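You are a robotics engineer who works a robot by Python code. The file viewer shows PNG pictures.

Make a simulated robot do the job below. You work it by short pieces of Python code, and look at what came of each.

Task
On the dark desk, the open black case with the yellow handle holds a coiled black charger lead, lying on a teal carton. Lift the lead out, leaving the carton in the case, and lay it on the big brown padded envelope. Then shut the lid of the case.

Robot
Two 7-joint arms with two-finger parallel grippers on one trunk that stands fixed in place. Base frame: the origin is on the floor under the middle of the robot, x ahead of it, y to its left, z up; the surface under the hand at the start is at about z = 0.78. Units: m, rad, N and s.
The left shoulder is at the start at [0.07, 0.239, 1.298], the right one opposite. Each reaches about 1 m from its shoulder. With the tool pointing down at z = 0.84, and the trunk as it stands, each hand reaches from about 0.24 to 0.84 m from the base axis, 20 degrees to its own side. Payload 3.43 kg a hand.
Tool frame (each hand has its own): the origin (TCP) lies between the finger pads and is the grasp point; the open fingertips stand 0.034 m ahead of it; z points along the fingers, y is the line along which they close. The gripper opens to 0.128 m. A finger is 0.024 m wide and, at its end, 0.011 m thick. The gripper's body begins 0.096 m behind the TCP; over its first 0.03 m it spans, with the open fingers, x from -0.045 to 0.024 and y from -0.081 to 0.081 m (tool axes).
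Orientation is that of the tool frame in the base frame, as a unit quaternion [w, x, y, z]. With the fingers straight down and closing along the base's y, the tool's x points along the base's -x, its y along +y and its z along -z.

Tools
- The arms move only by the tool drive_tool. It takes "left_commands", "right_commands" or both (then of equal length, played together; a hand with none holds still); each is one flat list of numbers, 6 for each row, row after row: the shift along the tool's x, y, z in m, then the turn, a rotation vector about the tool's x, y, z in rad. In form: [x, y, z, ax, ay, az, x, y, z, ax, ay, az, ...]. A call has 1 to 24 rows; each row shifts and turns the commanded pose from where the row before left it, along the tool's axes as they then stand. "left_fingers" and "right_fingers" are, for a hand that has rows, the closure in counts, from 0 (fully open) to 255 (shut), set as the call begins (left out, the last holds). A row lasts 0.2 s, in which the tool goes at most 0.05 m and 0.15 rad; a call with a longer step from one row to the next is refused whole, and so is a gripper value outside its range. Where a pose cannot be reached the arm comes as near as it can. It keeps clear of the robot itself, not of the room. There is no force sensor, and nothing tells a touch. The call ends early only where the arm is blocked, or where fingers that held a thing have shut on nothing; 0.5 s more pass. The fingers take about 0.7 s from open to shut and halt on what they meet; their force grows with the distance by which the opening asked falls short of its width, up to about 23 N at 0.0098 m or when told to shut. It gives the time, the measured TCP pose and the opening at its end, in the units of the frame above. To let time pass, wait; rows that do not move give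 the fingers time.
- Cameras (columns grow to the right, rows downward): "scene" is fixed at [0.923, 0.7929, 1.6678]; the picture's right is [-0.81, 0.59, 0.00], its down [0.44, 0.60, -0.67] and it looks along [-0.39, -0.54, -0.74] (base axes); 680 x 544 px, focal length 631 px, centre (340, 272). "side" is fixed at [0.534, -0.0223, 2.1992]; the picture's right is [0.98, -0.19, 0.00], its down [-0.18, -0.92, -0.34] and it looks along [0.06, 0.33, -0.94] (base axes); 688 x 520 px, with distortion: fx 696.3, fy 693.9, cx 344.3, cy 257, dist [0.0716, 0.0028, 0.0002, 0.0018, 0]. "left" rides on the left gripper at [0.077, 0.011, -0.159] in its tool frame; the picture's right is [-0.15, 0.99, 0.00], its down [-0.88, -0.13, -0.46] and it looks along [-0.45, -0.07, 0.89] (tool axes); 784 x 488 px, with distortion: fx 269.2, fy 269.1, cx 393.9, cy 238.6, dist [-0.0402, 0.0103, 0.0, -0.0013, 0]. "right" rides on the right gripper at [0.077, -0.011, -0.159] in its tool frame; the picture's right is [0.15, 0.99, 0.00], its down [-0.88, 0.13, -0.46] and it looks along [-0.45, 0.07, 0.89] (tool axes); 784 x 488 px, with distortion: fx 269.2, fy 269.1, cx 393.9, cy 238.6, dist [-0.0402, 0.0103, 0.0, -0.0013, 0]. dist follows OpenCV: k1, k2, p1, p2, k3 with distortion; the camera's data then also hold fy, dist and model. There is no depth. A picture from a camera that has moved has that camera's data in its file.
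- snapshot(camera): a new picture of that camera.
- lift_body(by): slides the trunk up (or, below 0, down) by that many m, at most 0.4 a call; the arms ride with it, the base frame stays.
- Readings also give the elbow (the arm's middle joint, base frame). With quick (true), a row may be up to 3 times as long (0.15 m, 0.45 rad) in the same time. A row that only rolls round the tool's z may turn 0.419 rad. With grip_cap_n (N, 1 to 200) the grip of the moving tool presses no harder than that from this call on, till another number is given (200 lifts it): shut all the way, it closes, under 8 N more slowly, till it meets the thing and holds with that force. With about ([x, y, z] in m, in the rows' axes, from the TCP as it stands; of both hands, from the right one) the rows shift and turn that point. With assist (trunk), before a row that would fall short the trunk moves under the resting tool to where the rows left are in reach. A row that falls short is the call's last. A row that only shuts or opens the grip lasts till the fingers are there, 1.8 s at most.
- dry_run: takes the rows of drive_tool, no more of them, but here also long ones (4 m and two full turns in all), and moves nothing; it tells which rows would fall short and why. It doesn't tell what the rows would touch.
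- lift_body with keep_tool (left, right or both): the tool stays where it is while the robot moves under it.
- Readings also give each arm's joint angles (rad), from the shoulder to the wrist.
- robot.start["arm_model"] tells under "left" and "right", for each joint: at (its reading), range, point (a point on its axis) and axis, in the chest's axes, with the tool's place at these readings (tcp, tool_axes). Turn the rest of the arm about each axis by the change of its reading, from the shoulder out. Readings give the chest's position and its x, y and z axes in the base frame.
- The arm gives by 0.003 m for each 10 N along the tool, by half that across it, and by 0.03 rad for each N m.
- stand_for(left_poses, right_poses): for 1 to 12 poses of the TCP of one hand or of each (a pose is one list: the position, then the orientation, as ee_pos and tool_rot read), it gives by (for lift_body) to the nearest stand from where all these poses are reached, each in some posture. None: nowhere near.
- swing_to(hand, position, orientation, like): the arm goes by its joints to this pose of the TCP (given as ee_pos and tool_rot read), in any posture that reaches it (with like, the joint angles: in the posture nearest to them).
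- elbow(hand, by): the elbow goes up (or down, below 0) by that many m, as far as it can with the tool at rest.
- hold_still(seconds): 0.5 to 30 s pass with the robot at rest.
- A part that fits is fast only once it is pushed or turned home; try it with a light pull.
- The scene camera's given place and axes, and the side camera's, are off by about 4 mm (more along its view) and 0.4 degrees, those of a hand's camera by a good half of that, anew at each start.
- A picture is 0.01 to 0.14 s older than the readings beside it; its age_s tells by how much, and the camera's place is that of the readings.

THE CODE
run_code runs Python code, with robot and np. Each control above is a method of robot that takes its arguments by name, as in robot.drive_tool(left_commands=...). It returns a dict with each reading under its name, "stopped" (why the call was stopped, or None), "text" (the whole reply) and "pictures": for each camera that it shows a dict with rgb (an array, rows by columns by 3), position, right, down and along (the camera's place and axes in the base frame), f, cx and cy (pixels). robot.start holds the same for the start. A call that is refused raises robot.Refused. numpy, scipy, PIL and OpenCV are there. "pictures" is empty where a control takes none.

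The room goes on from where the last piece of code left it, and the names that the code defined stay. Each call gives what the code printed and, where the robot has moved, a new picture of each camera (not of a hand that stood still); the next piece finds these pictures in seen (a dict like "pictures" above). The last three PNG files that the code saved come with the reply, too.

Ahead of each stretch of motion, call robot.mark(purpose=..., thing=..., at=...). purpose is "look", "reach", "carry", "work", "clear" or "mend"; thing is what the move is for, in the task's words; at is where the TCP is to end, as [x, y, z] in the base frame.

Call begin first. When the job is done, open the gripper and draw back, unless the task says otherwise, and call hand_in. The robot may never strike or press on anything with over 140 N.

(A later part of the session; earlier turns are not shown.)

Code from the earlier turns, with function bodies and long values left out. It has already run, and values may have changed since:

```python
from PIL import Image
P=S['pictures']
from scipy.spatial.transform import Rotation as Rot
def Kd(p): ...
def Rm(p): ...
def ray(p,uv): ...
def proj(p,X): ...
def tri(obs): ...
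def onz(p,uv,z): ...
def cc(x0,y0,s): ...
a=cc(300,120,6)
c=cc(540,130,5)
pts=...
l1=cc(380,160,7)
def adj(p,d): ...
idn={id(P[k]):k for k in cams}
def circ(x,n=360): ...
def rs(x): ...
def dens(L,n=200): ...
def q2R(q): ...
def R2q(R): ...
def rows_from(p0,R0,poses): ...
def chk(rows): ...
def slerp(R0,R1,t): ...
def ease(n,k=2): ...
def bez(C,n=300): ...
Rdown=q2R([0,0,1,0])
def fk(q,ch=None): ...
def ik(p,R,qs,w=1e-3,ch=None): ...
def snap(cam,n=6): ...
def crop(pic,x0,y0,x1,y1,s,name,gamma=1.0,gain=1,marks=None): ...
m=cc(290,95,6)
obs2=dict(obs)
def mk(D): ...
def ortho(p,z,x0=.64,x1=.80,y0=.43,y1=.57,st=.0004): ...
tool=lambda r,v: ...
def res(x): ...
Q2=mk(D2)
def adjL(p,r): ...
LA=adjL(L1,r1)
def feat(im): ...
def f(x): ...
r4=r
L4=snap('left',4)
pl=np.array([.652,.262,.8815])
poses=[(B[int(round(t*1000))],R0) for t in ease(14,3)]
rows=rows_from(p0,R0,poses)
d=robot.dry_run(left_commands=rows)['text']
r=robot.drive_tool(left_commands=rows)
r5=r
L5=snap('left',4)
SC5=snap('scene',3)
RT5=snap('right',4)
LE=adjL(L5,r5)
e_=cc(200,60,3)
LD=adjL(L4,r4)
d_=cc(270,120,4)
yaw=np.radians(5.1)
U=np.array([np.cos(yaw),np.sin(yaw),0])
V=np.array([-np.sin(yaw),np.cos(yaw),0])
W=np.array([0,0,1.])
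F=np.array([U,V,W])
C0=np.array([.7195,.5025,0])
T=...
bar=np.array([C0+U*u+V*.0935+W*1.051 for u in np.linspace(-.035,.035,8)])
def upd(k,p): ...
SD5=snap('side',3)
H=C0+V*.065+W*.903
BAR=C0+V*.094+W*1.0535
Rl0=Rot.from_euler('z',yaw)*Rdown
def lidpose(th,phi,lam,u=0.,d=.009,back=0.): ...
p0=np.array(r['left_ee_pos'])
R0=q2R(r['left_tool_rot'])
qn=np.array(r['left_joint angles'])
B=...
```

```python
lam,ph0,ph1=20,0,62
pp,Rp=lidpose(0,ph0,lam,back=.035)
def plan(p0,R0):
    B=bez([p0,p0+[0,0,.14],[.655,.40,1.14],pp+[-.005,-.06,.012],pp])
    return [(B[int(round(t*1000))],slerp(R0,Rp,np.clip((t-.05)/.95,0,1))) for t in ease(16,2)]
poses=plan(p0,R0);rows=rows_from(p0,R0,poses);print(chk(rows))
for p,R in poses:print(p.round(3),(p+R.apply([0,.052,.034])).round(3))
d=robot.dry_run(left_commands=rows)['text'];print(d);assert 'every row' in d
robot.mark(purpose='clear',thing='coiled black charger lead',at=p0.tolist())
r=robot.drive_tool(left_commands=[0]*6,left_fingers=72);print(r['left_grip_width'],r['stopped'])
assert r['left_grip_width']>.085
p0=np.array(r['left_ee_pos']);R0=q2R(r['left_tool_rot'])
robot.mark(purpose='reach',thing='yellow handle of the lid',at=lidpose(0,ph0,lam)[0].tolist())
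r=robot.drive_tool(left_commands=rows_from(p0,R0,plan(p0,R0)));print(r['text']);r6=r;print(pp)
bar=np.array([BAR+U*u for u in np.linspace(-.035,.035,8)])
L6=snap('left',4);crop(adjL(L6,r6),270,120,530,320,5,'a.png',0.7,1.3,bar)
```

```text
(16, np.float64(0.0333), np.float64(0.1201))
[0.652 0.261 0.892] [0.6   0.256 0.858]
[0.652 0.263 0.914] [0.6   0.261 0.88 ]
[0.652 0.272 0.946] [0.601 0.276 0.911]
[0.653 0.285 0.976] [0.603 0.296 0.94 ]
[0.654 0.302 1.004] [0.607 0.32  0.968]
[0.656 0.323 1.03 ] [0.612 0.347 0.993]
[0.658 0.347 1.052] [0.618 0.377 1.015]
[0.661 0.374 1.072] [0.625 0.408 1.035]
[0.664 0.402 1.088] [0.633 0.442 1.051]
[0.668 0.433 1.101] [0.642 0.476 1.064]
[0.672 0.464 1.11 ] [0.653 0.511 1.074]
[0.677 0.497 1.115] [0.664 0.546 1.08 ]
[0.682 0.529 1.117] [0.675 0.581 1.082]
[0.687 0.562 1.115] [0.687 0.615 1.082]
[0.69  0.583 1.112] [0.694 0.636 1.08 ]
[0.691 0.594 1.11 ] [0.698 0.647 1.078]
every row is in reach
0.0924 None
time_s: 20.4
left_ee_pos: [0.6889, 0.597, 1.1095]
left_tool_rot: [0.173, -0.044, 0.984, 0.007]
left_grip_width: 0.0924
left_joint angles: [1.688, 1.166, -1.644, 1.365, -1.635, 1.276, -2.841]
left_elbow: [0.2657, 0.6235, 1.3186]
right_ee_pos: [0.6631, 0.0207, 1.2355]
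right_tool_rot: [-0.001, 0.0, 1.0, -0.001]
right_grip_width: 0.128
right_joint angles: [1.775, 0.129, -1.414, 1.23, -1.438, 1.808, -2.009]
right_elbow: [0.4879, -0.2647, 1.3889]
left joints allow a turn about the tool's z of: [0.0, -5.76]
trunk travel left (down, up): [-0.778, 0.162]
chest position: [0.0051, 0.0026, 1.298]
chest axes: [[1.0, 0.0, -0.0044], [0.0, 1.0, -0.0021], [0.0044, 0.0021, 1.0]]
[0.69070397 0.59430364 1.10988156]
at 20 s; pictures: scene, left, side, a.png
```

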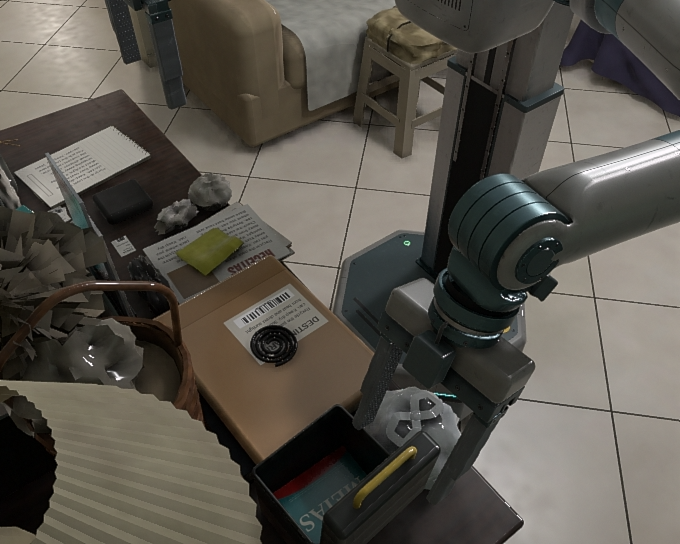

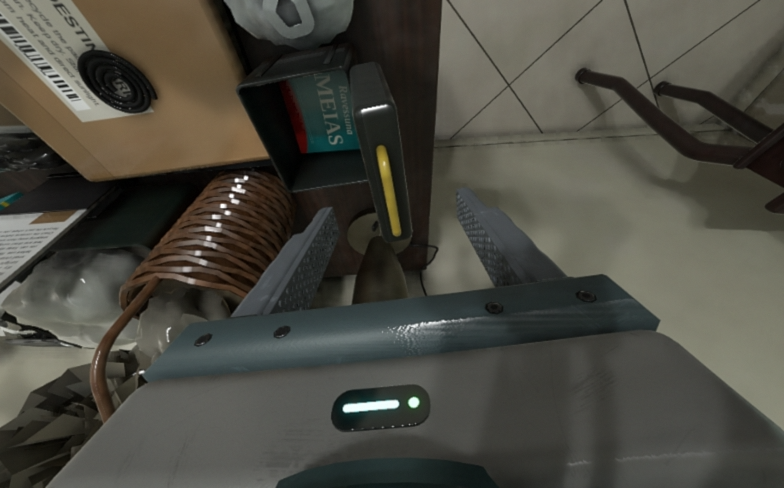

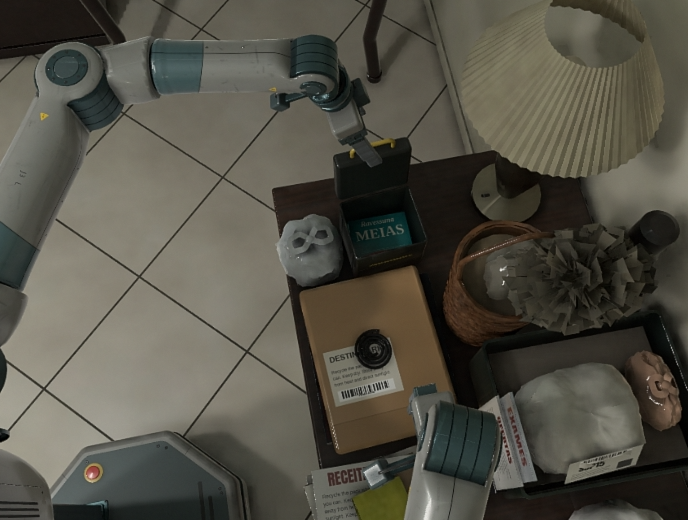

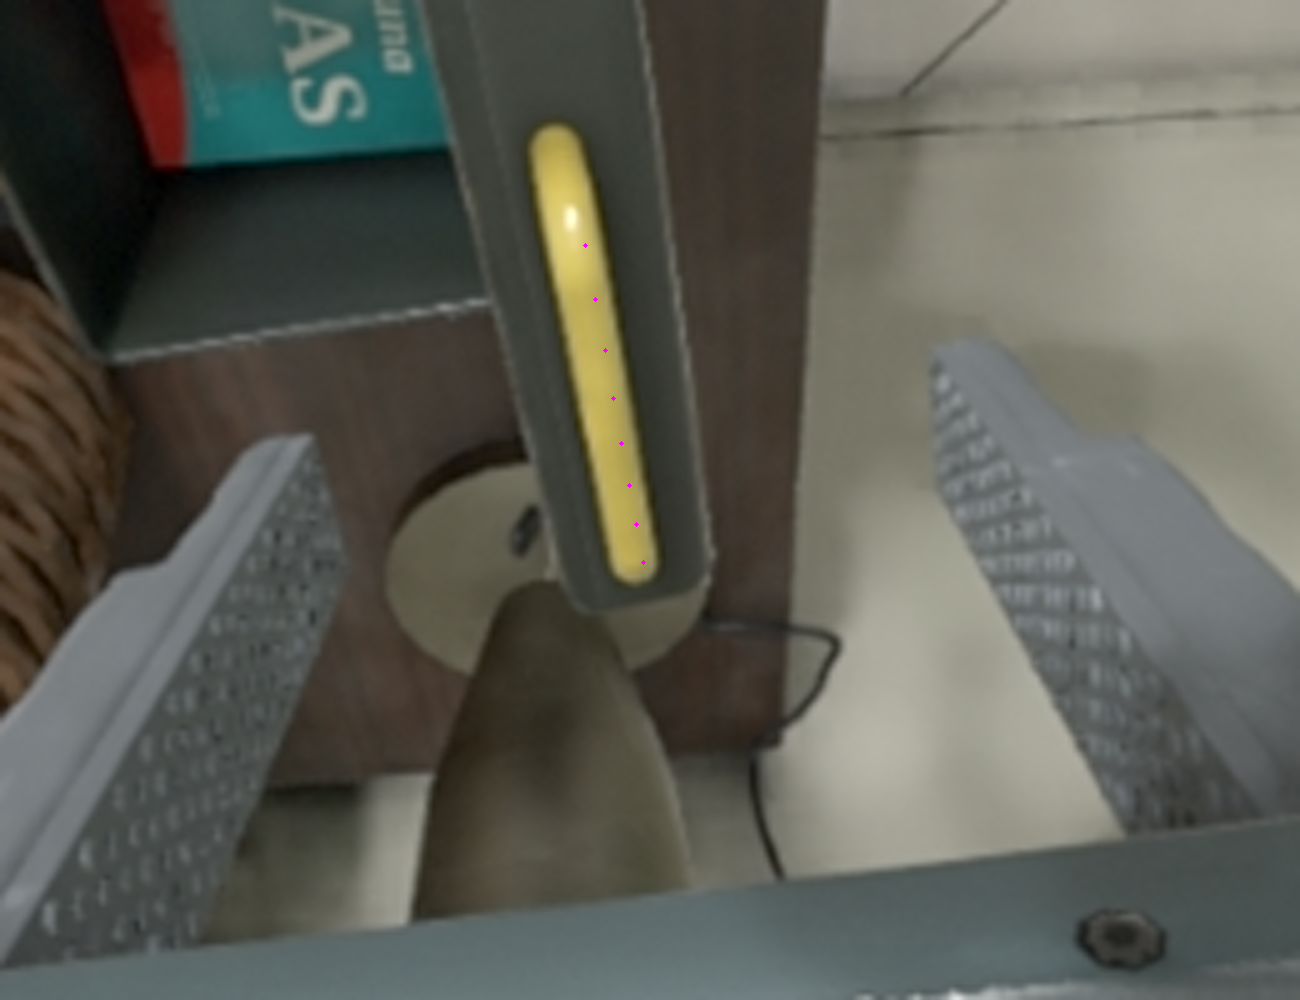

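```python
BAR=C0+V*.093+W*1.0535
p0=np.array(r['left_ee_pos']);R0=q2R(r['left_tool_rot'])
pg,Rgl=lidpose(0,ph0,lam,d=.010)
rows=rows_from(p0,R0,[(p0+(pg-p0)*t,slerp(R0,Rgl,t)) for t in ease(4,1)]);print(chk(rows))
robot.mark(purpose='reach',thing='yellow handle of the lid',at=pg.tolist())
r=robot.drive_tool(left_commands=rows,left_fingers=200);print(r['left_ee_pos'],pg,r['left_grip_width'],r['stopped'])
assert np.linalg.norm(np.array(r['left_ee_pos'])-pg)<.005
r=robot.drive_tool(left_commands=[0]*6,left_fingers=255,grip_cap_n=6);print(r['text']);r7=r
L7=snap('left',4);crop(L7,300,120,500,320,5,'a.png',0.7,1.3)
crop(snap('scene',2),320,400,460,540,7,'b.png',.7,1.3)
crop(snap('side',4),320,110,430,210,8,'c.png',.7,1.3)
```

```text
(4, np.float64(0.0121), np.float64(0.0006))
[0.7054, 0.5935, 1.0751] [0.70305684 0.59440213 1.07605262] 0.0503 None
time_s: 25.6
left_ee_pos: [0.705, 0.5938, 1.0755]
left_tool_rot: [0.173, -0.043, 0.984, 0.005]
left_grip_width: 0.0075
left_joint angles: [1.674, 1.129, -1.716, 1.314, -1.611, 1.194, -2.852]
left_elbow: [0.2814, 0.6104, 1.3128]
right_ee_pos: [0.6631, 0.0208, 1.2355]
right_tool_rot: [-0.001, 0.0, 1.0, -0.001]
right_grip_width: 0.128
right_joint angles: [1.78, 0.129, -1.412, 1.227, -1.435, 1.812, -2.011]
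right_elbow: [0.4877, -0.2622, 1.3895]
left joints allow a turn about the tool's z of: [0.0, -5.76]
trunk travel left (down, up): [-0.778, 0.162]
chest position: [0.0065, 0.0035, 1.2954]
chest axes: [[1.0, -0.0001, -0.0046], [0.0001, 1.0, -0.0022], [0.0046, 0.0022, 1.0]]
at 26 s; pictures: scene, left, side, a.png, b.png, c.png
```

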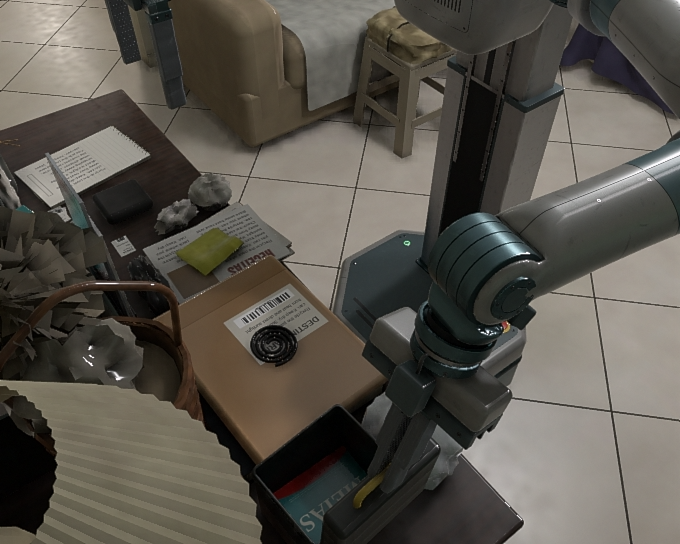

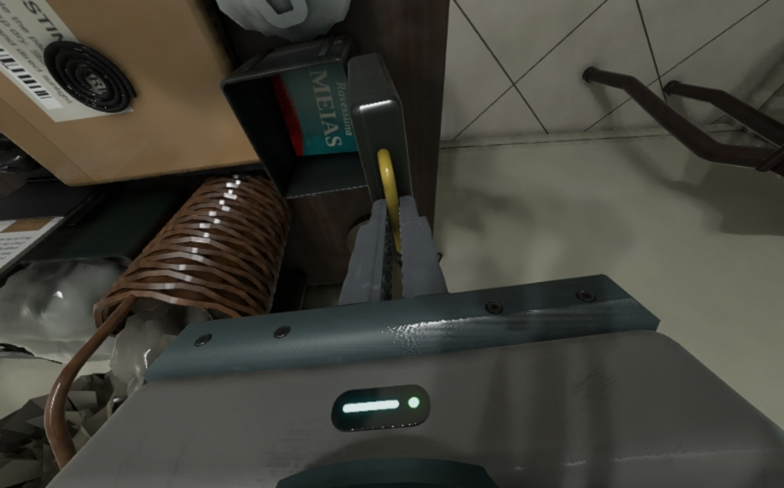

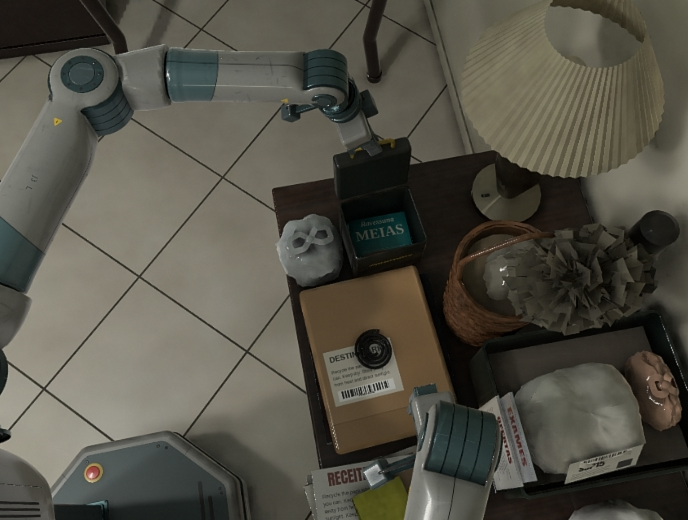

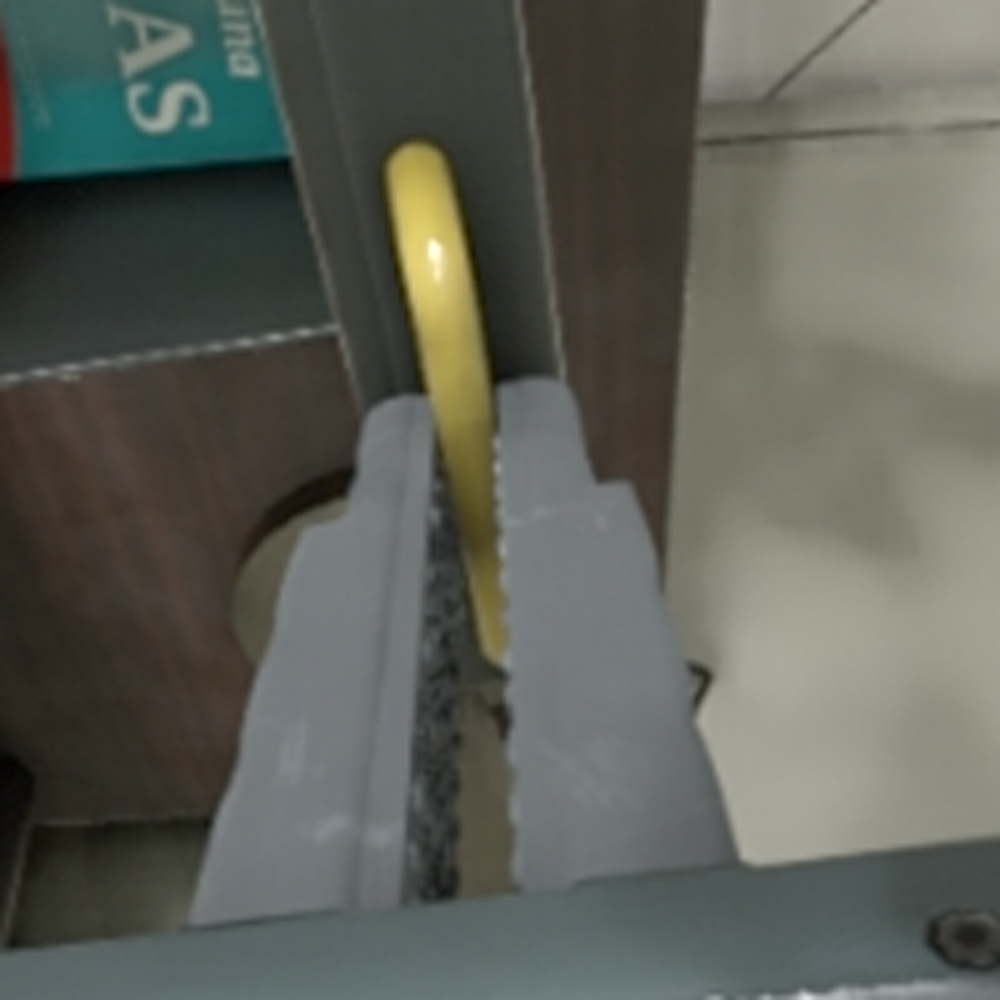

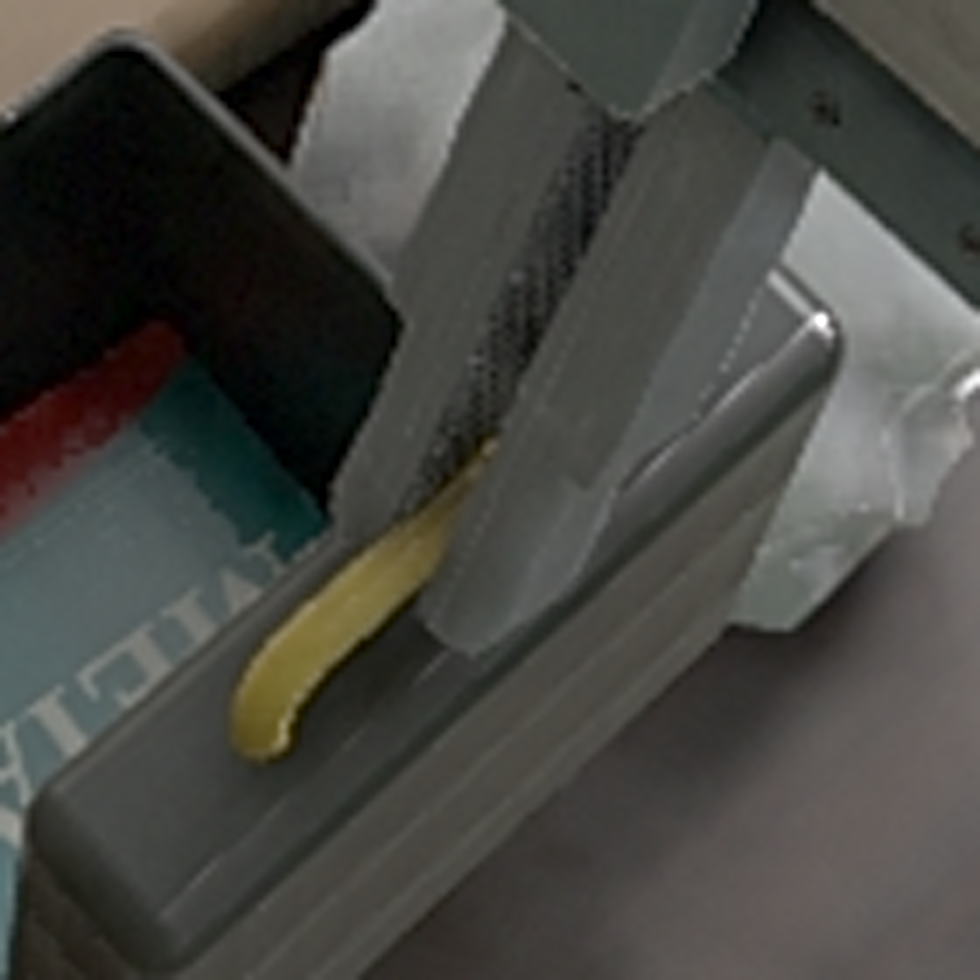

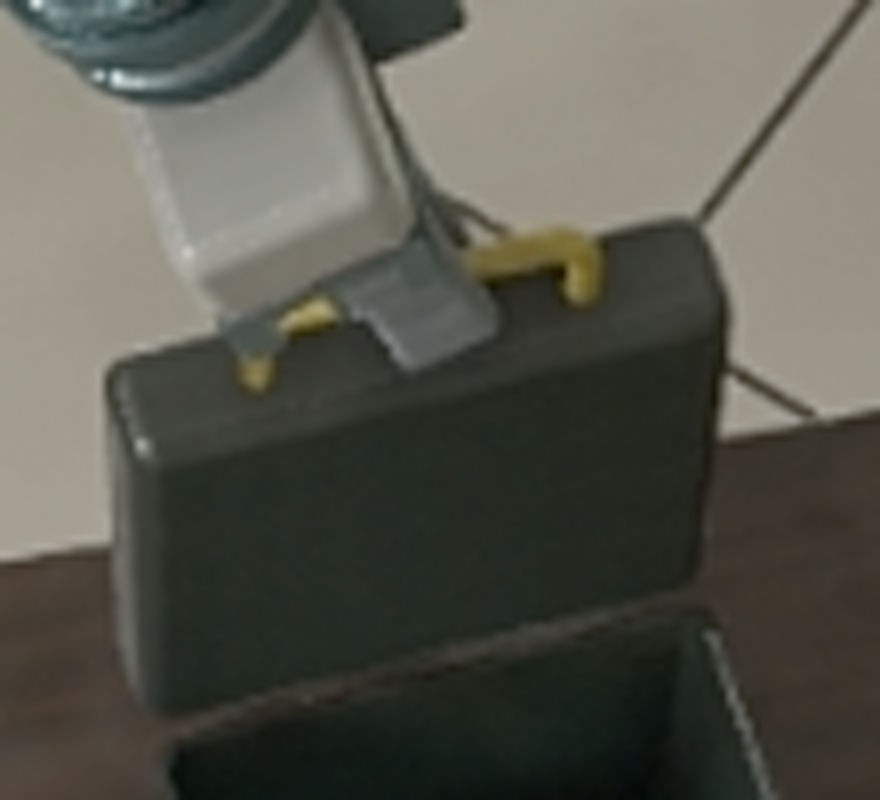

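```python
pS=np.array(r['left_ee_pos']);RS=q2R(r['left_tool_rot']);off=np.array([0,0,.023]);bS=pS+RS.apply(off)
print(F@(bS-C0))
ph1=65
def arc(th,H=H):
    bp=H+Rot.from_rotvec(U*np.radians(th)).apply(bS-H)
    R=Rot.from_rotvec(U*np.radians(ph1*th/95.5))*RS
    return bp-R.apply(off),R
d=robot.dry_run(left_commands=rows_from(pS,RS,[arc(98*t) for t in ease(20,2)]))['text'];print(d);assert 'every row' in d
rows=rows_from(pS,RS,[arc(70*t) for t in ease(14,2)]);print(chk(rows))
robot.mark(purpose='work',thing='lid of the case',at=arc(95.5)[0].tolist())
r=robot.drive_tool(left_commands=rows);print(r['text']);r8=r;print(arc(70)[0])
def lidpts(th):
    L=[C0+U*u+V*v+W*z for u in(-.073,.073) for v in(-.064,.064) for z in(.903,.932)]+[C0+U*u+V*-.0875+W*.9175 for u in(-.035,.035)]
    return H+Rot.from_rotvec(U*np.radians(th-95.5)).apply(np.array(L)-H)
rim=np.array([C0+U*u+V*v+W*.902 for u in(-.0715,.0715) for v in(-.063,.063)])
L8=snap('left',4);crop(adjL(L8,r8),200,60,560,320,3,'a.png',0.6,1.5,np.vstack([lidpts(70),rim]))
crop(upd('scene',snap('scene',2)),230,340,440,544,5,'b.png',.6,1.3,np.vstack([lidpts(70),rim]))
crop(upd('side',snap('side',4)),320,160,450,290,7,'c.png',.6,1.3,np.vstack([lidpts(70),rim]))
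```

```text
[0.00151335 0.09209856 1.0538778 ]
every row is in reach
(14, np.float64(0.0171), np.float64(0.0693))
time_s: 28.8
left_ee_pos: [0.723, 0.4183, 0.9941]
left_tool_rot: [0.139, 0.026, 0.903, 0.405]
left_grip_width: 0.0075
left_joint angles: [1.587, 0.625, -2.009, 1.534, -2.276, 1.667, -2.168]
left_elbow: [0.4341, 0.4688, 1.2851]
right_ee_pos: [0.6631, 0.0211, 1.2355]
right_tool_rot: [-0.001, 0.0, 1.0, -0.001]
right_grip_width: 0.128
right_joint angles: [1.78, 0.126, -1.412, 1.227, -1.436, 1.812, -2.007]
right_elbow: [0.491, -0.2599, 1.3897]
left joints allow a turn about the tool's z of: [0.873, -5.585]
trunk travel left (down, up): [-0.778, 0.162]
chest position: [0.0069, 0.0012, 1.295]
chest axes: [[1.0, 0.0001, -0.0051], [-0.0001, 1.0, -0.0012], [0.0051, 0.0012, 1.0]]
[0.72061245 0.41886595 0.9947305 ]
at 29 s; pictures: scene, left, side, a.png, b.png, c.png
```

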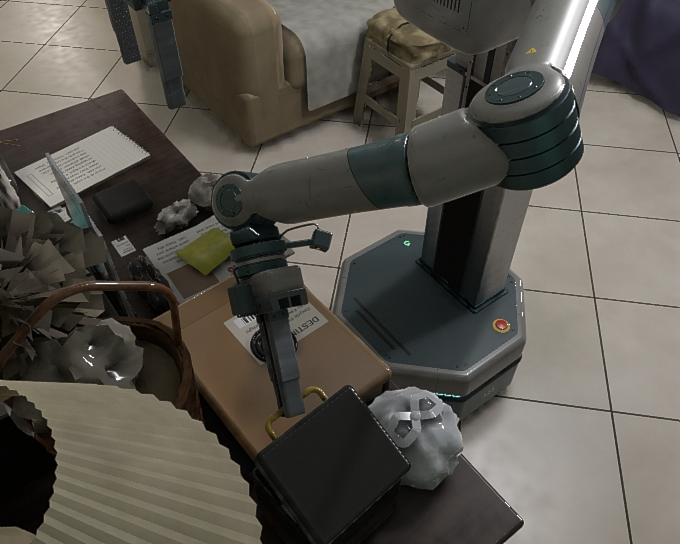

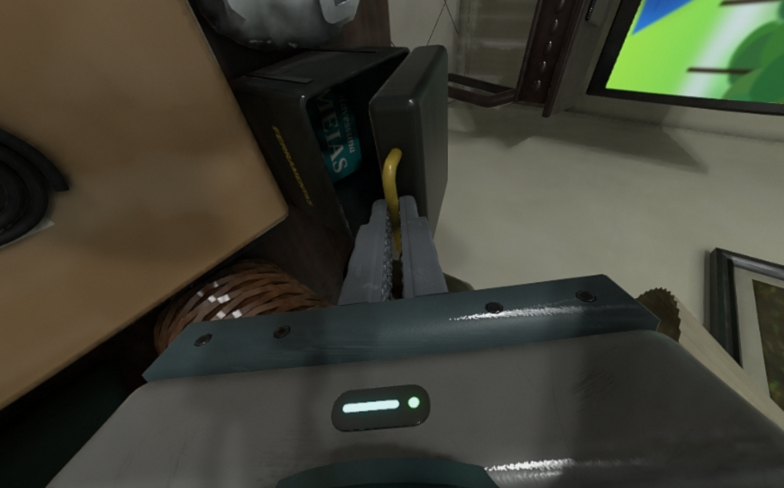

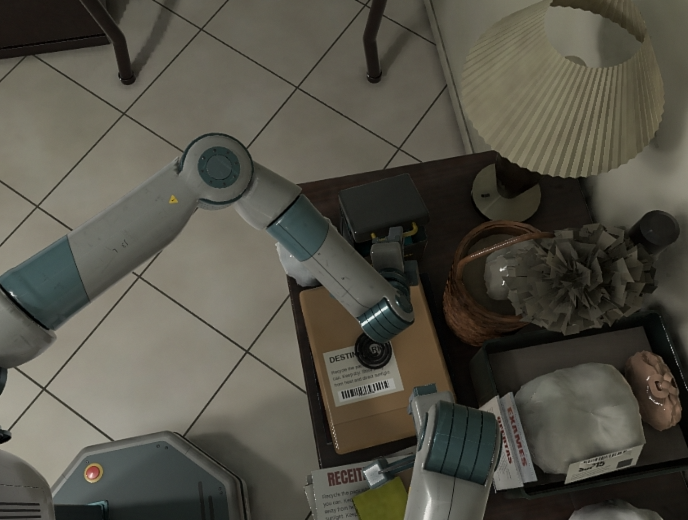

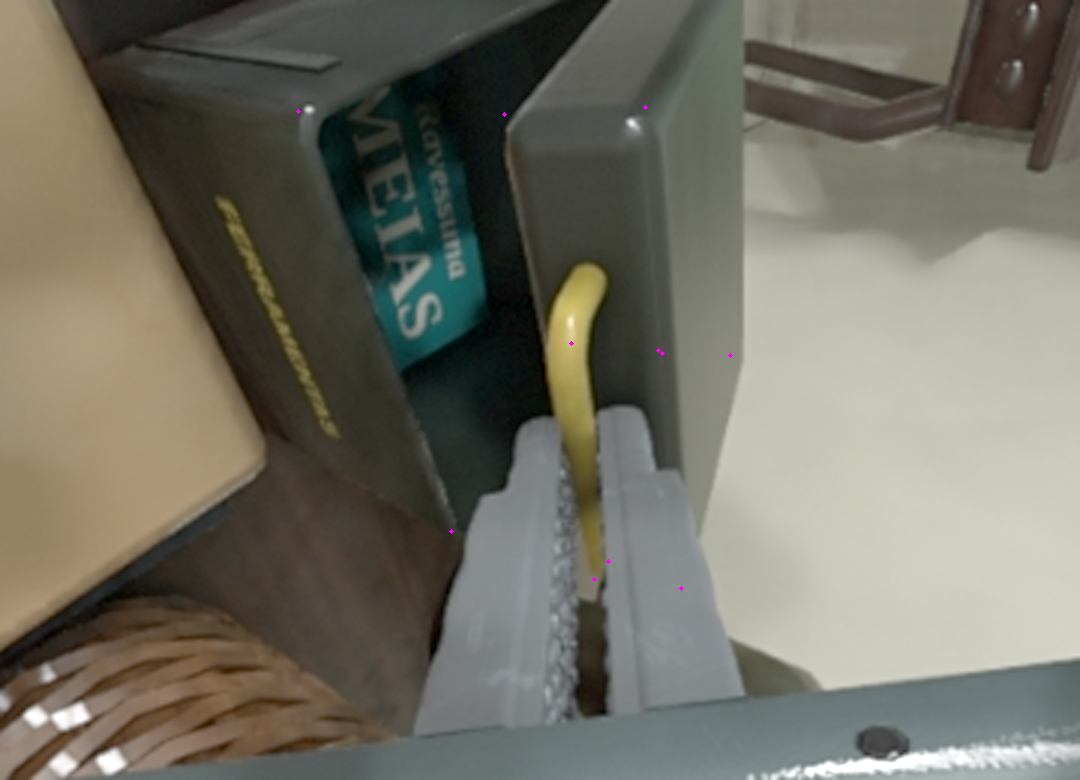

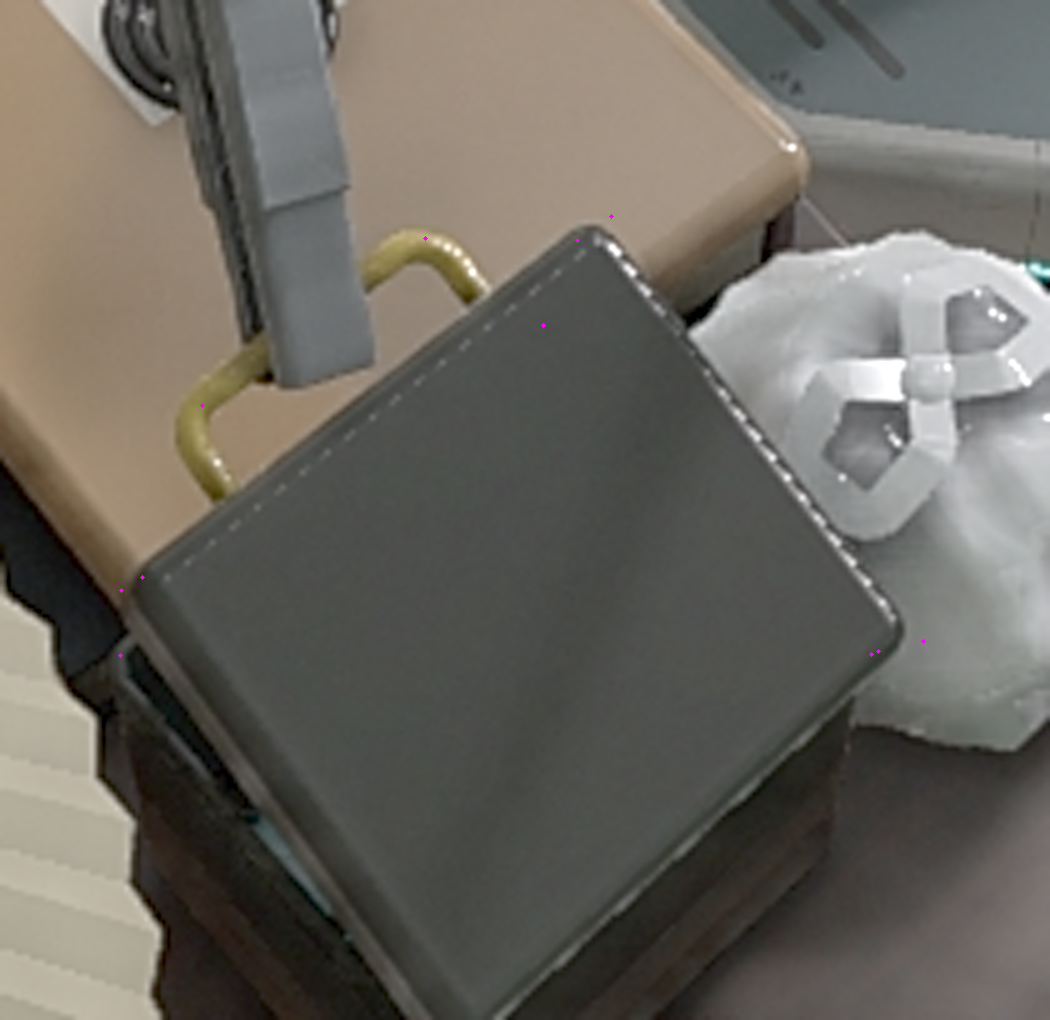

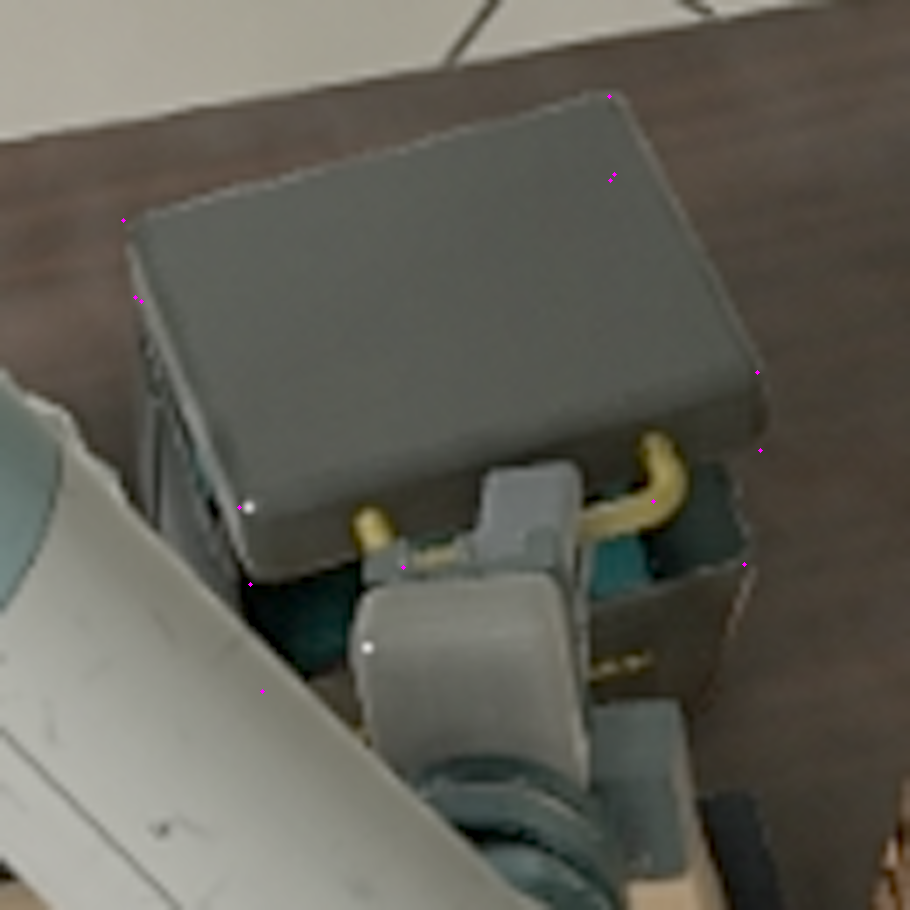

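```python
rows=rows_from(*arc(70),[arc(70+26*t) for t in ease(8,2)]);print(chk(rows))
d=robot.dry_run(left_commands=rows)['text'];print(d);assert 'every row' in d
robot.mark(purpose='work',thing='lid of the case',at=arc(96)[0].tolist())
r=robot.drive_tool(left_commands=rows);print(r['text']);r9=r;print(arc(96)[0],F@(tool(r,off)-C0))
L9=snap('left',5);crop(adjL(L9,r9),280,20,520,260,5,'a.png',0.6,1.8)
crop(upd('scene',snap('scene',3)),230,340,440,544,5,'b.png',.55,1.5)
crop(upd('side',snap('side',4)),320,160,450,290,7,'c.png',.6,1.3,np.vstack([lidpts(95.5),rim]))
```

```text
(8, np.float64(0.0127), np.float64(0.0515))
every row is in reach
time_s: 31.0
left_ee_pos: [0.723, 0.3923, 0.9294]
left_tool_rot: [0.122, 0.053, 0.829, 0.544]
left_grip_width: 0.0075
left_joint angles: [1.435, 0.393, -2.155, 1.295, -2.386, 1.785, -2.124]
left_elbow: [0.4709, 0.3796, 1.2241]
right_ee_pos: [0.6619, 0.0191, 1.2353]
right_tool_rot: [-0.001, 0.0, 1.0, 0.0]
right_grip_width: 0.128
right_joint angles: [1.778, 0.126, -1.414, 1.223, -1.436, 1.812, -2.011]
right_elbow: [0.491, -0.2599, 1.3897]
left joints allow a turn about the tool's z of: [0.873, -5.411]
trunk travel left (down, up): [-0.778, 0.162]
chest position: [0.005, -0.0007, 1.2963]
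chest axes: [[1.0, -0.0001, -0.0034], [0.0001, 1.0, 0.0004], [0.0034, -0.0004, 1.0]]
[0.72275289 0.39488277 0.92331766] [ 0.00145585 -0.09025705  0.92068529]
at 31 s; pictures: scene, left, side, a.png, b.png, c.png
```

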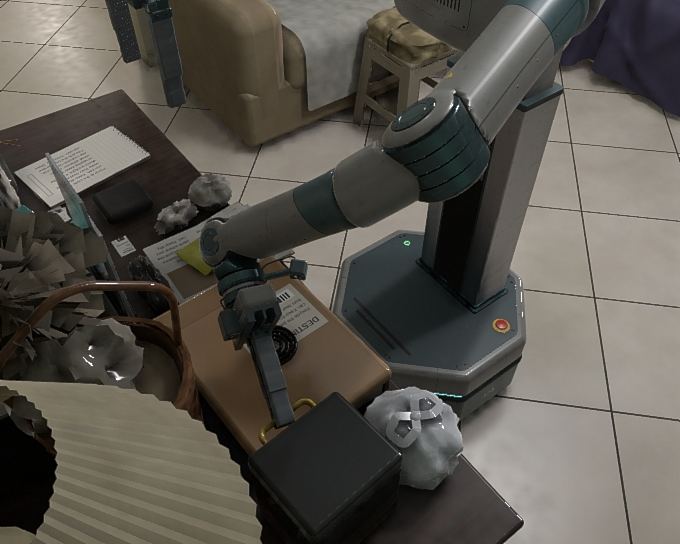

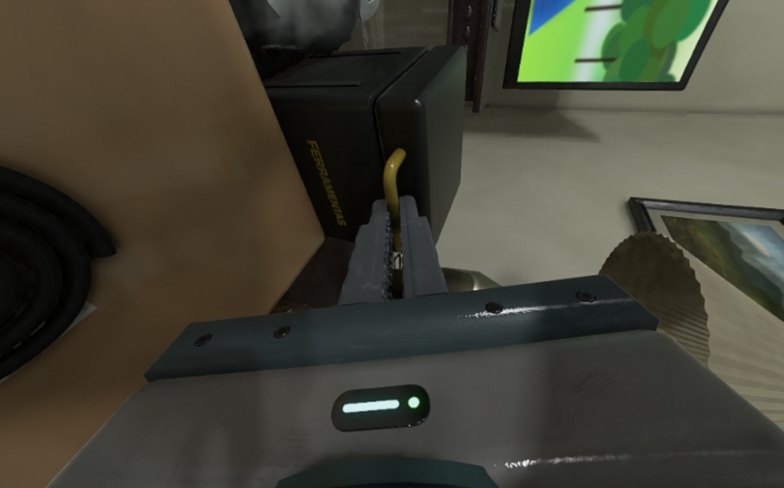

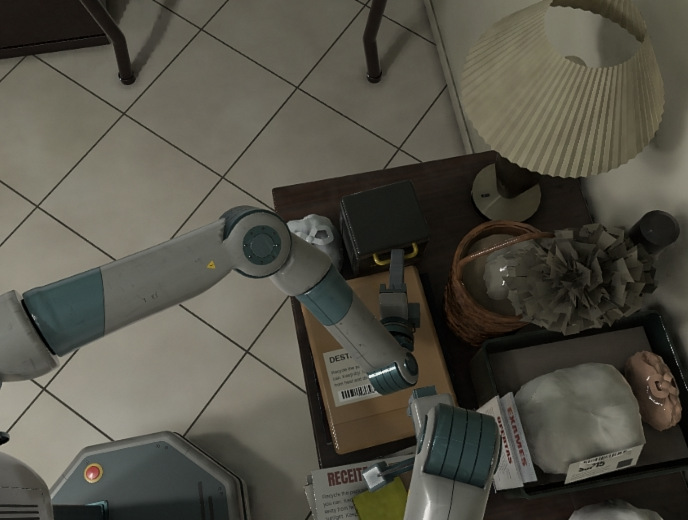

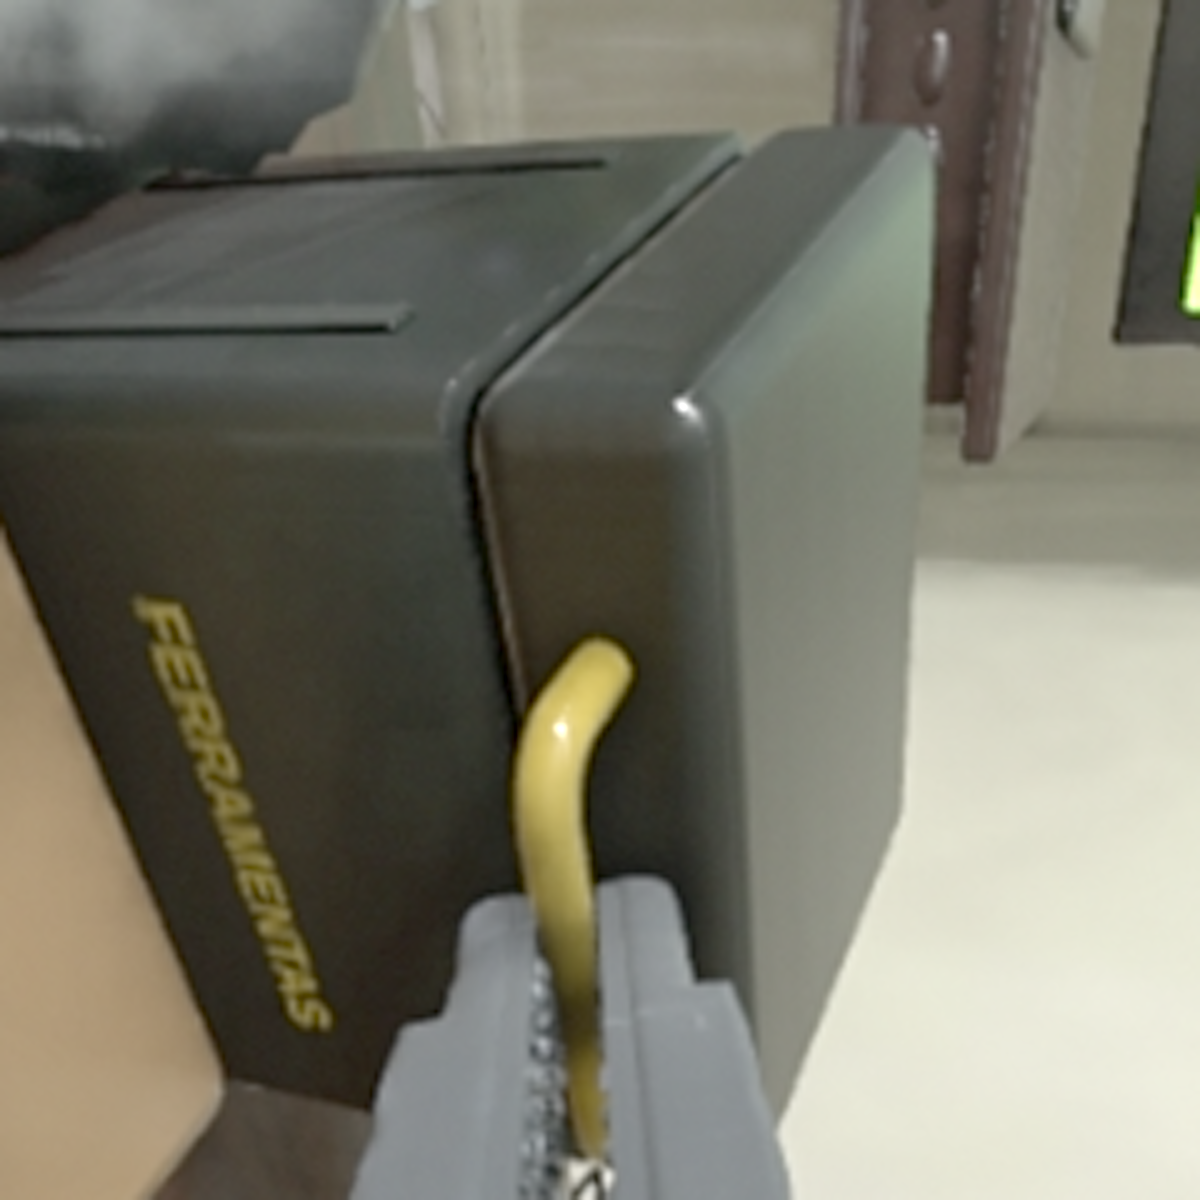

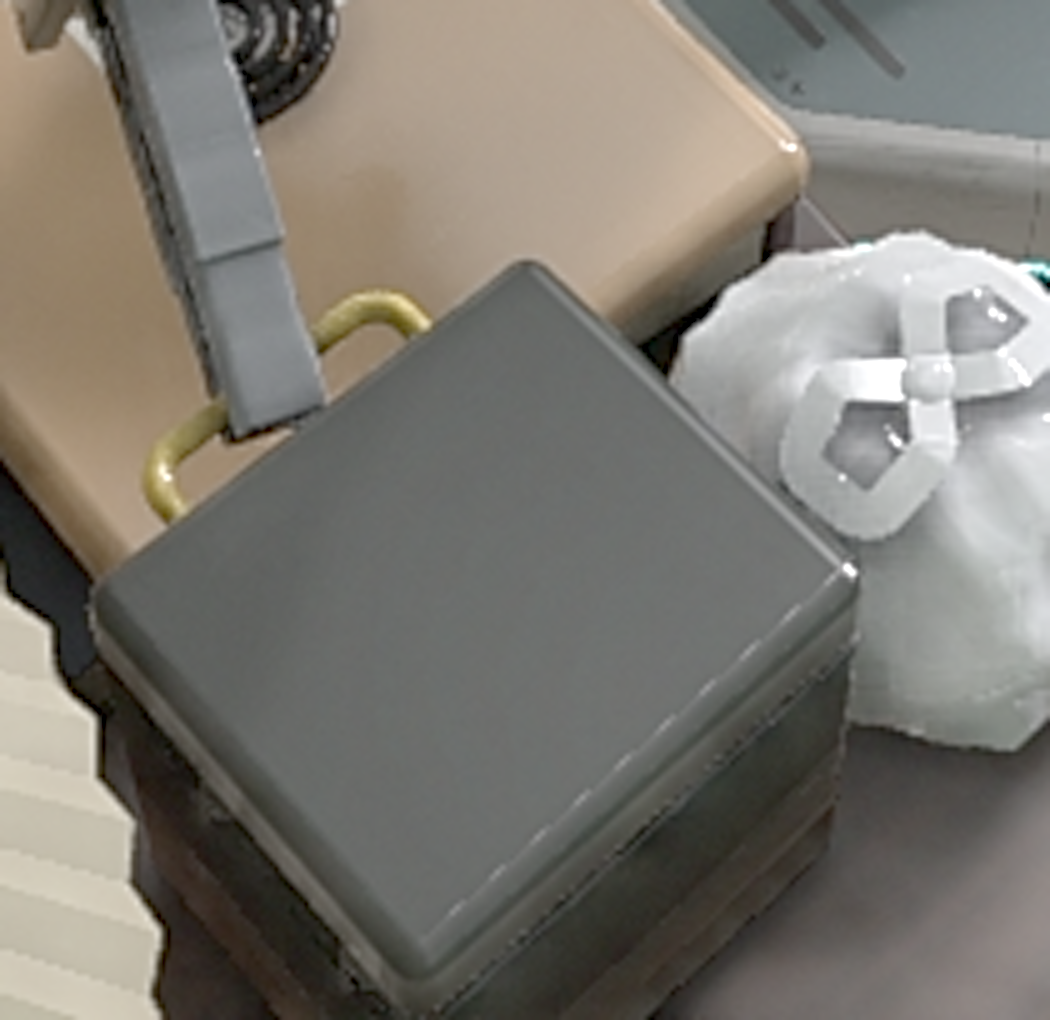

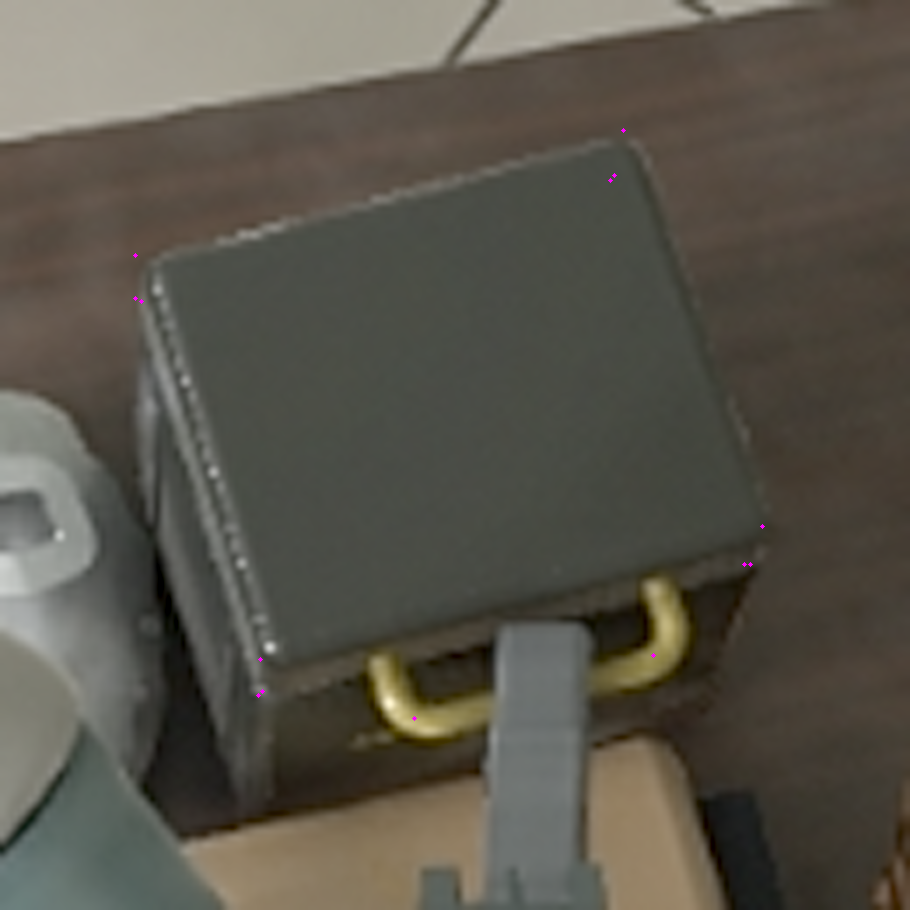

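```python
pc,Rc=arc(96)
p1=pc+np.array([0,-.0025,.003]);p2=p1+Rc.apply([0,0,-.04])
pe=np.array([.60,.34,1.03]);Re=Rot.from_rotvec(U*np.radians(35))*RS
B=bez([p2,p2+Rc.apply([0,0,-.02])+[-.01,0,.015],pe])
rowsA=rows_from(pc,Rc,[(p1,Rc),(p1,Rc)])
rowsB=rows_from(p1,Rc,[(p1+(p2-p1)*t,Rc) for t in ease(3,1)])
rowsC=rows_from(p2,Rc,[(B[int(round(t*1000))],slerp(Rc,Re,t)) for t in ease(7,2)]);print(chk(rowsC))
d=robot.dry_run(left_commands=rowsA+rowsB+rowsC)['text'];print(d);assert 'every row' in d
robot.mark(purpose='clear',thing='lid of the case',at=pe.tolist())
r=robot.drive_tool(left_commands=rowsA,left_fingers=210);print(r['left_ee_pos'],r['left_grip_width'],r['stopped'])
assert r['left_grip_width']>.016
r=robot.drive_tool(left_commands=rowsB);print(r['left_ee_pos'],r['stopped']);assert r['stopped'] is None
r=robot.drive_tool(left_commands=rowsC,left_fingers=0);print(r['text']);r10=r
LZ=snap('left',5);crop(LZ,200,40,600,320,3,'a.png',0.6,1.6)
SCZ=snap('scene',3);SDZ=snap('side',3);RTZ=snap('right',5)
def g_(im):return (255*np.clip(1.2*im/255.,0,1)**.65).astype(np.uint8)
Image.fromarray(np.hstack([g_(P['side']['rgb'][120:520,260:580]),g_(SDZ['rgb'][120:520,260:580])])).resize((1440,900),Image.BICUBIC).save('b.png')
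crop(RTZ,410,70,760,290,4,'c.png',.6,1.4)
```

```text
(7, np.float64(0.029), np.float64(0.1059))
every row is in reach
[0.7232, 0.3913, 0.9252] 0.0225 None
[0.7127, 0.3562, 0.9412] None
time_s: 35.1
left_ee_pos: [0.6008, 0.3385, 1.0305]
left_tool_rot: [0.152, 0.009, 0.941, 0.303]
left_grip_width: 0.1282
left_joint angles: [1.646, 0.737, -1.922, 2.03, -2.122, 1.796, -1.848]
left_elbow: [0.4086, 0.5062, 1.3127]
right_ee_pos: [0.6615, 0.0208, 1.2354]
right_tool_rot: [-0.001, 0.0, 1.0, -0.001]
right_grip_width: 0.128
right_joint angles: [1.773, 0.127, -1.415, 1.232, -1.44, 1.806, -2.007]
right_elbow: [0.4866, -0.2629, 1.3923]
left joints allow a turn about the tool's z of: [1.222, -4.887]
trunk travel left (down, up): [-0.778, 0.162]
chest position: [0.0063, 0.0012, 1.3017]
chest axes: [[1.0, 0.0, -0.0048], [0.0, 1.0, -0.001], [0.0048, 0.001, 1.0]]
at 35 s; pictures: scene, left, side, a.png, b.png, c.png
```

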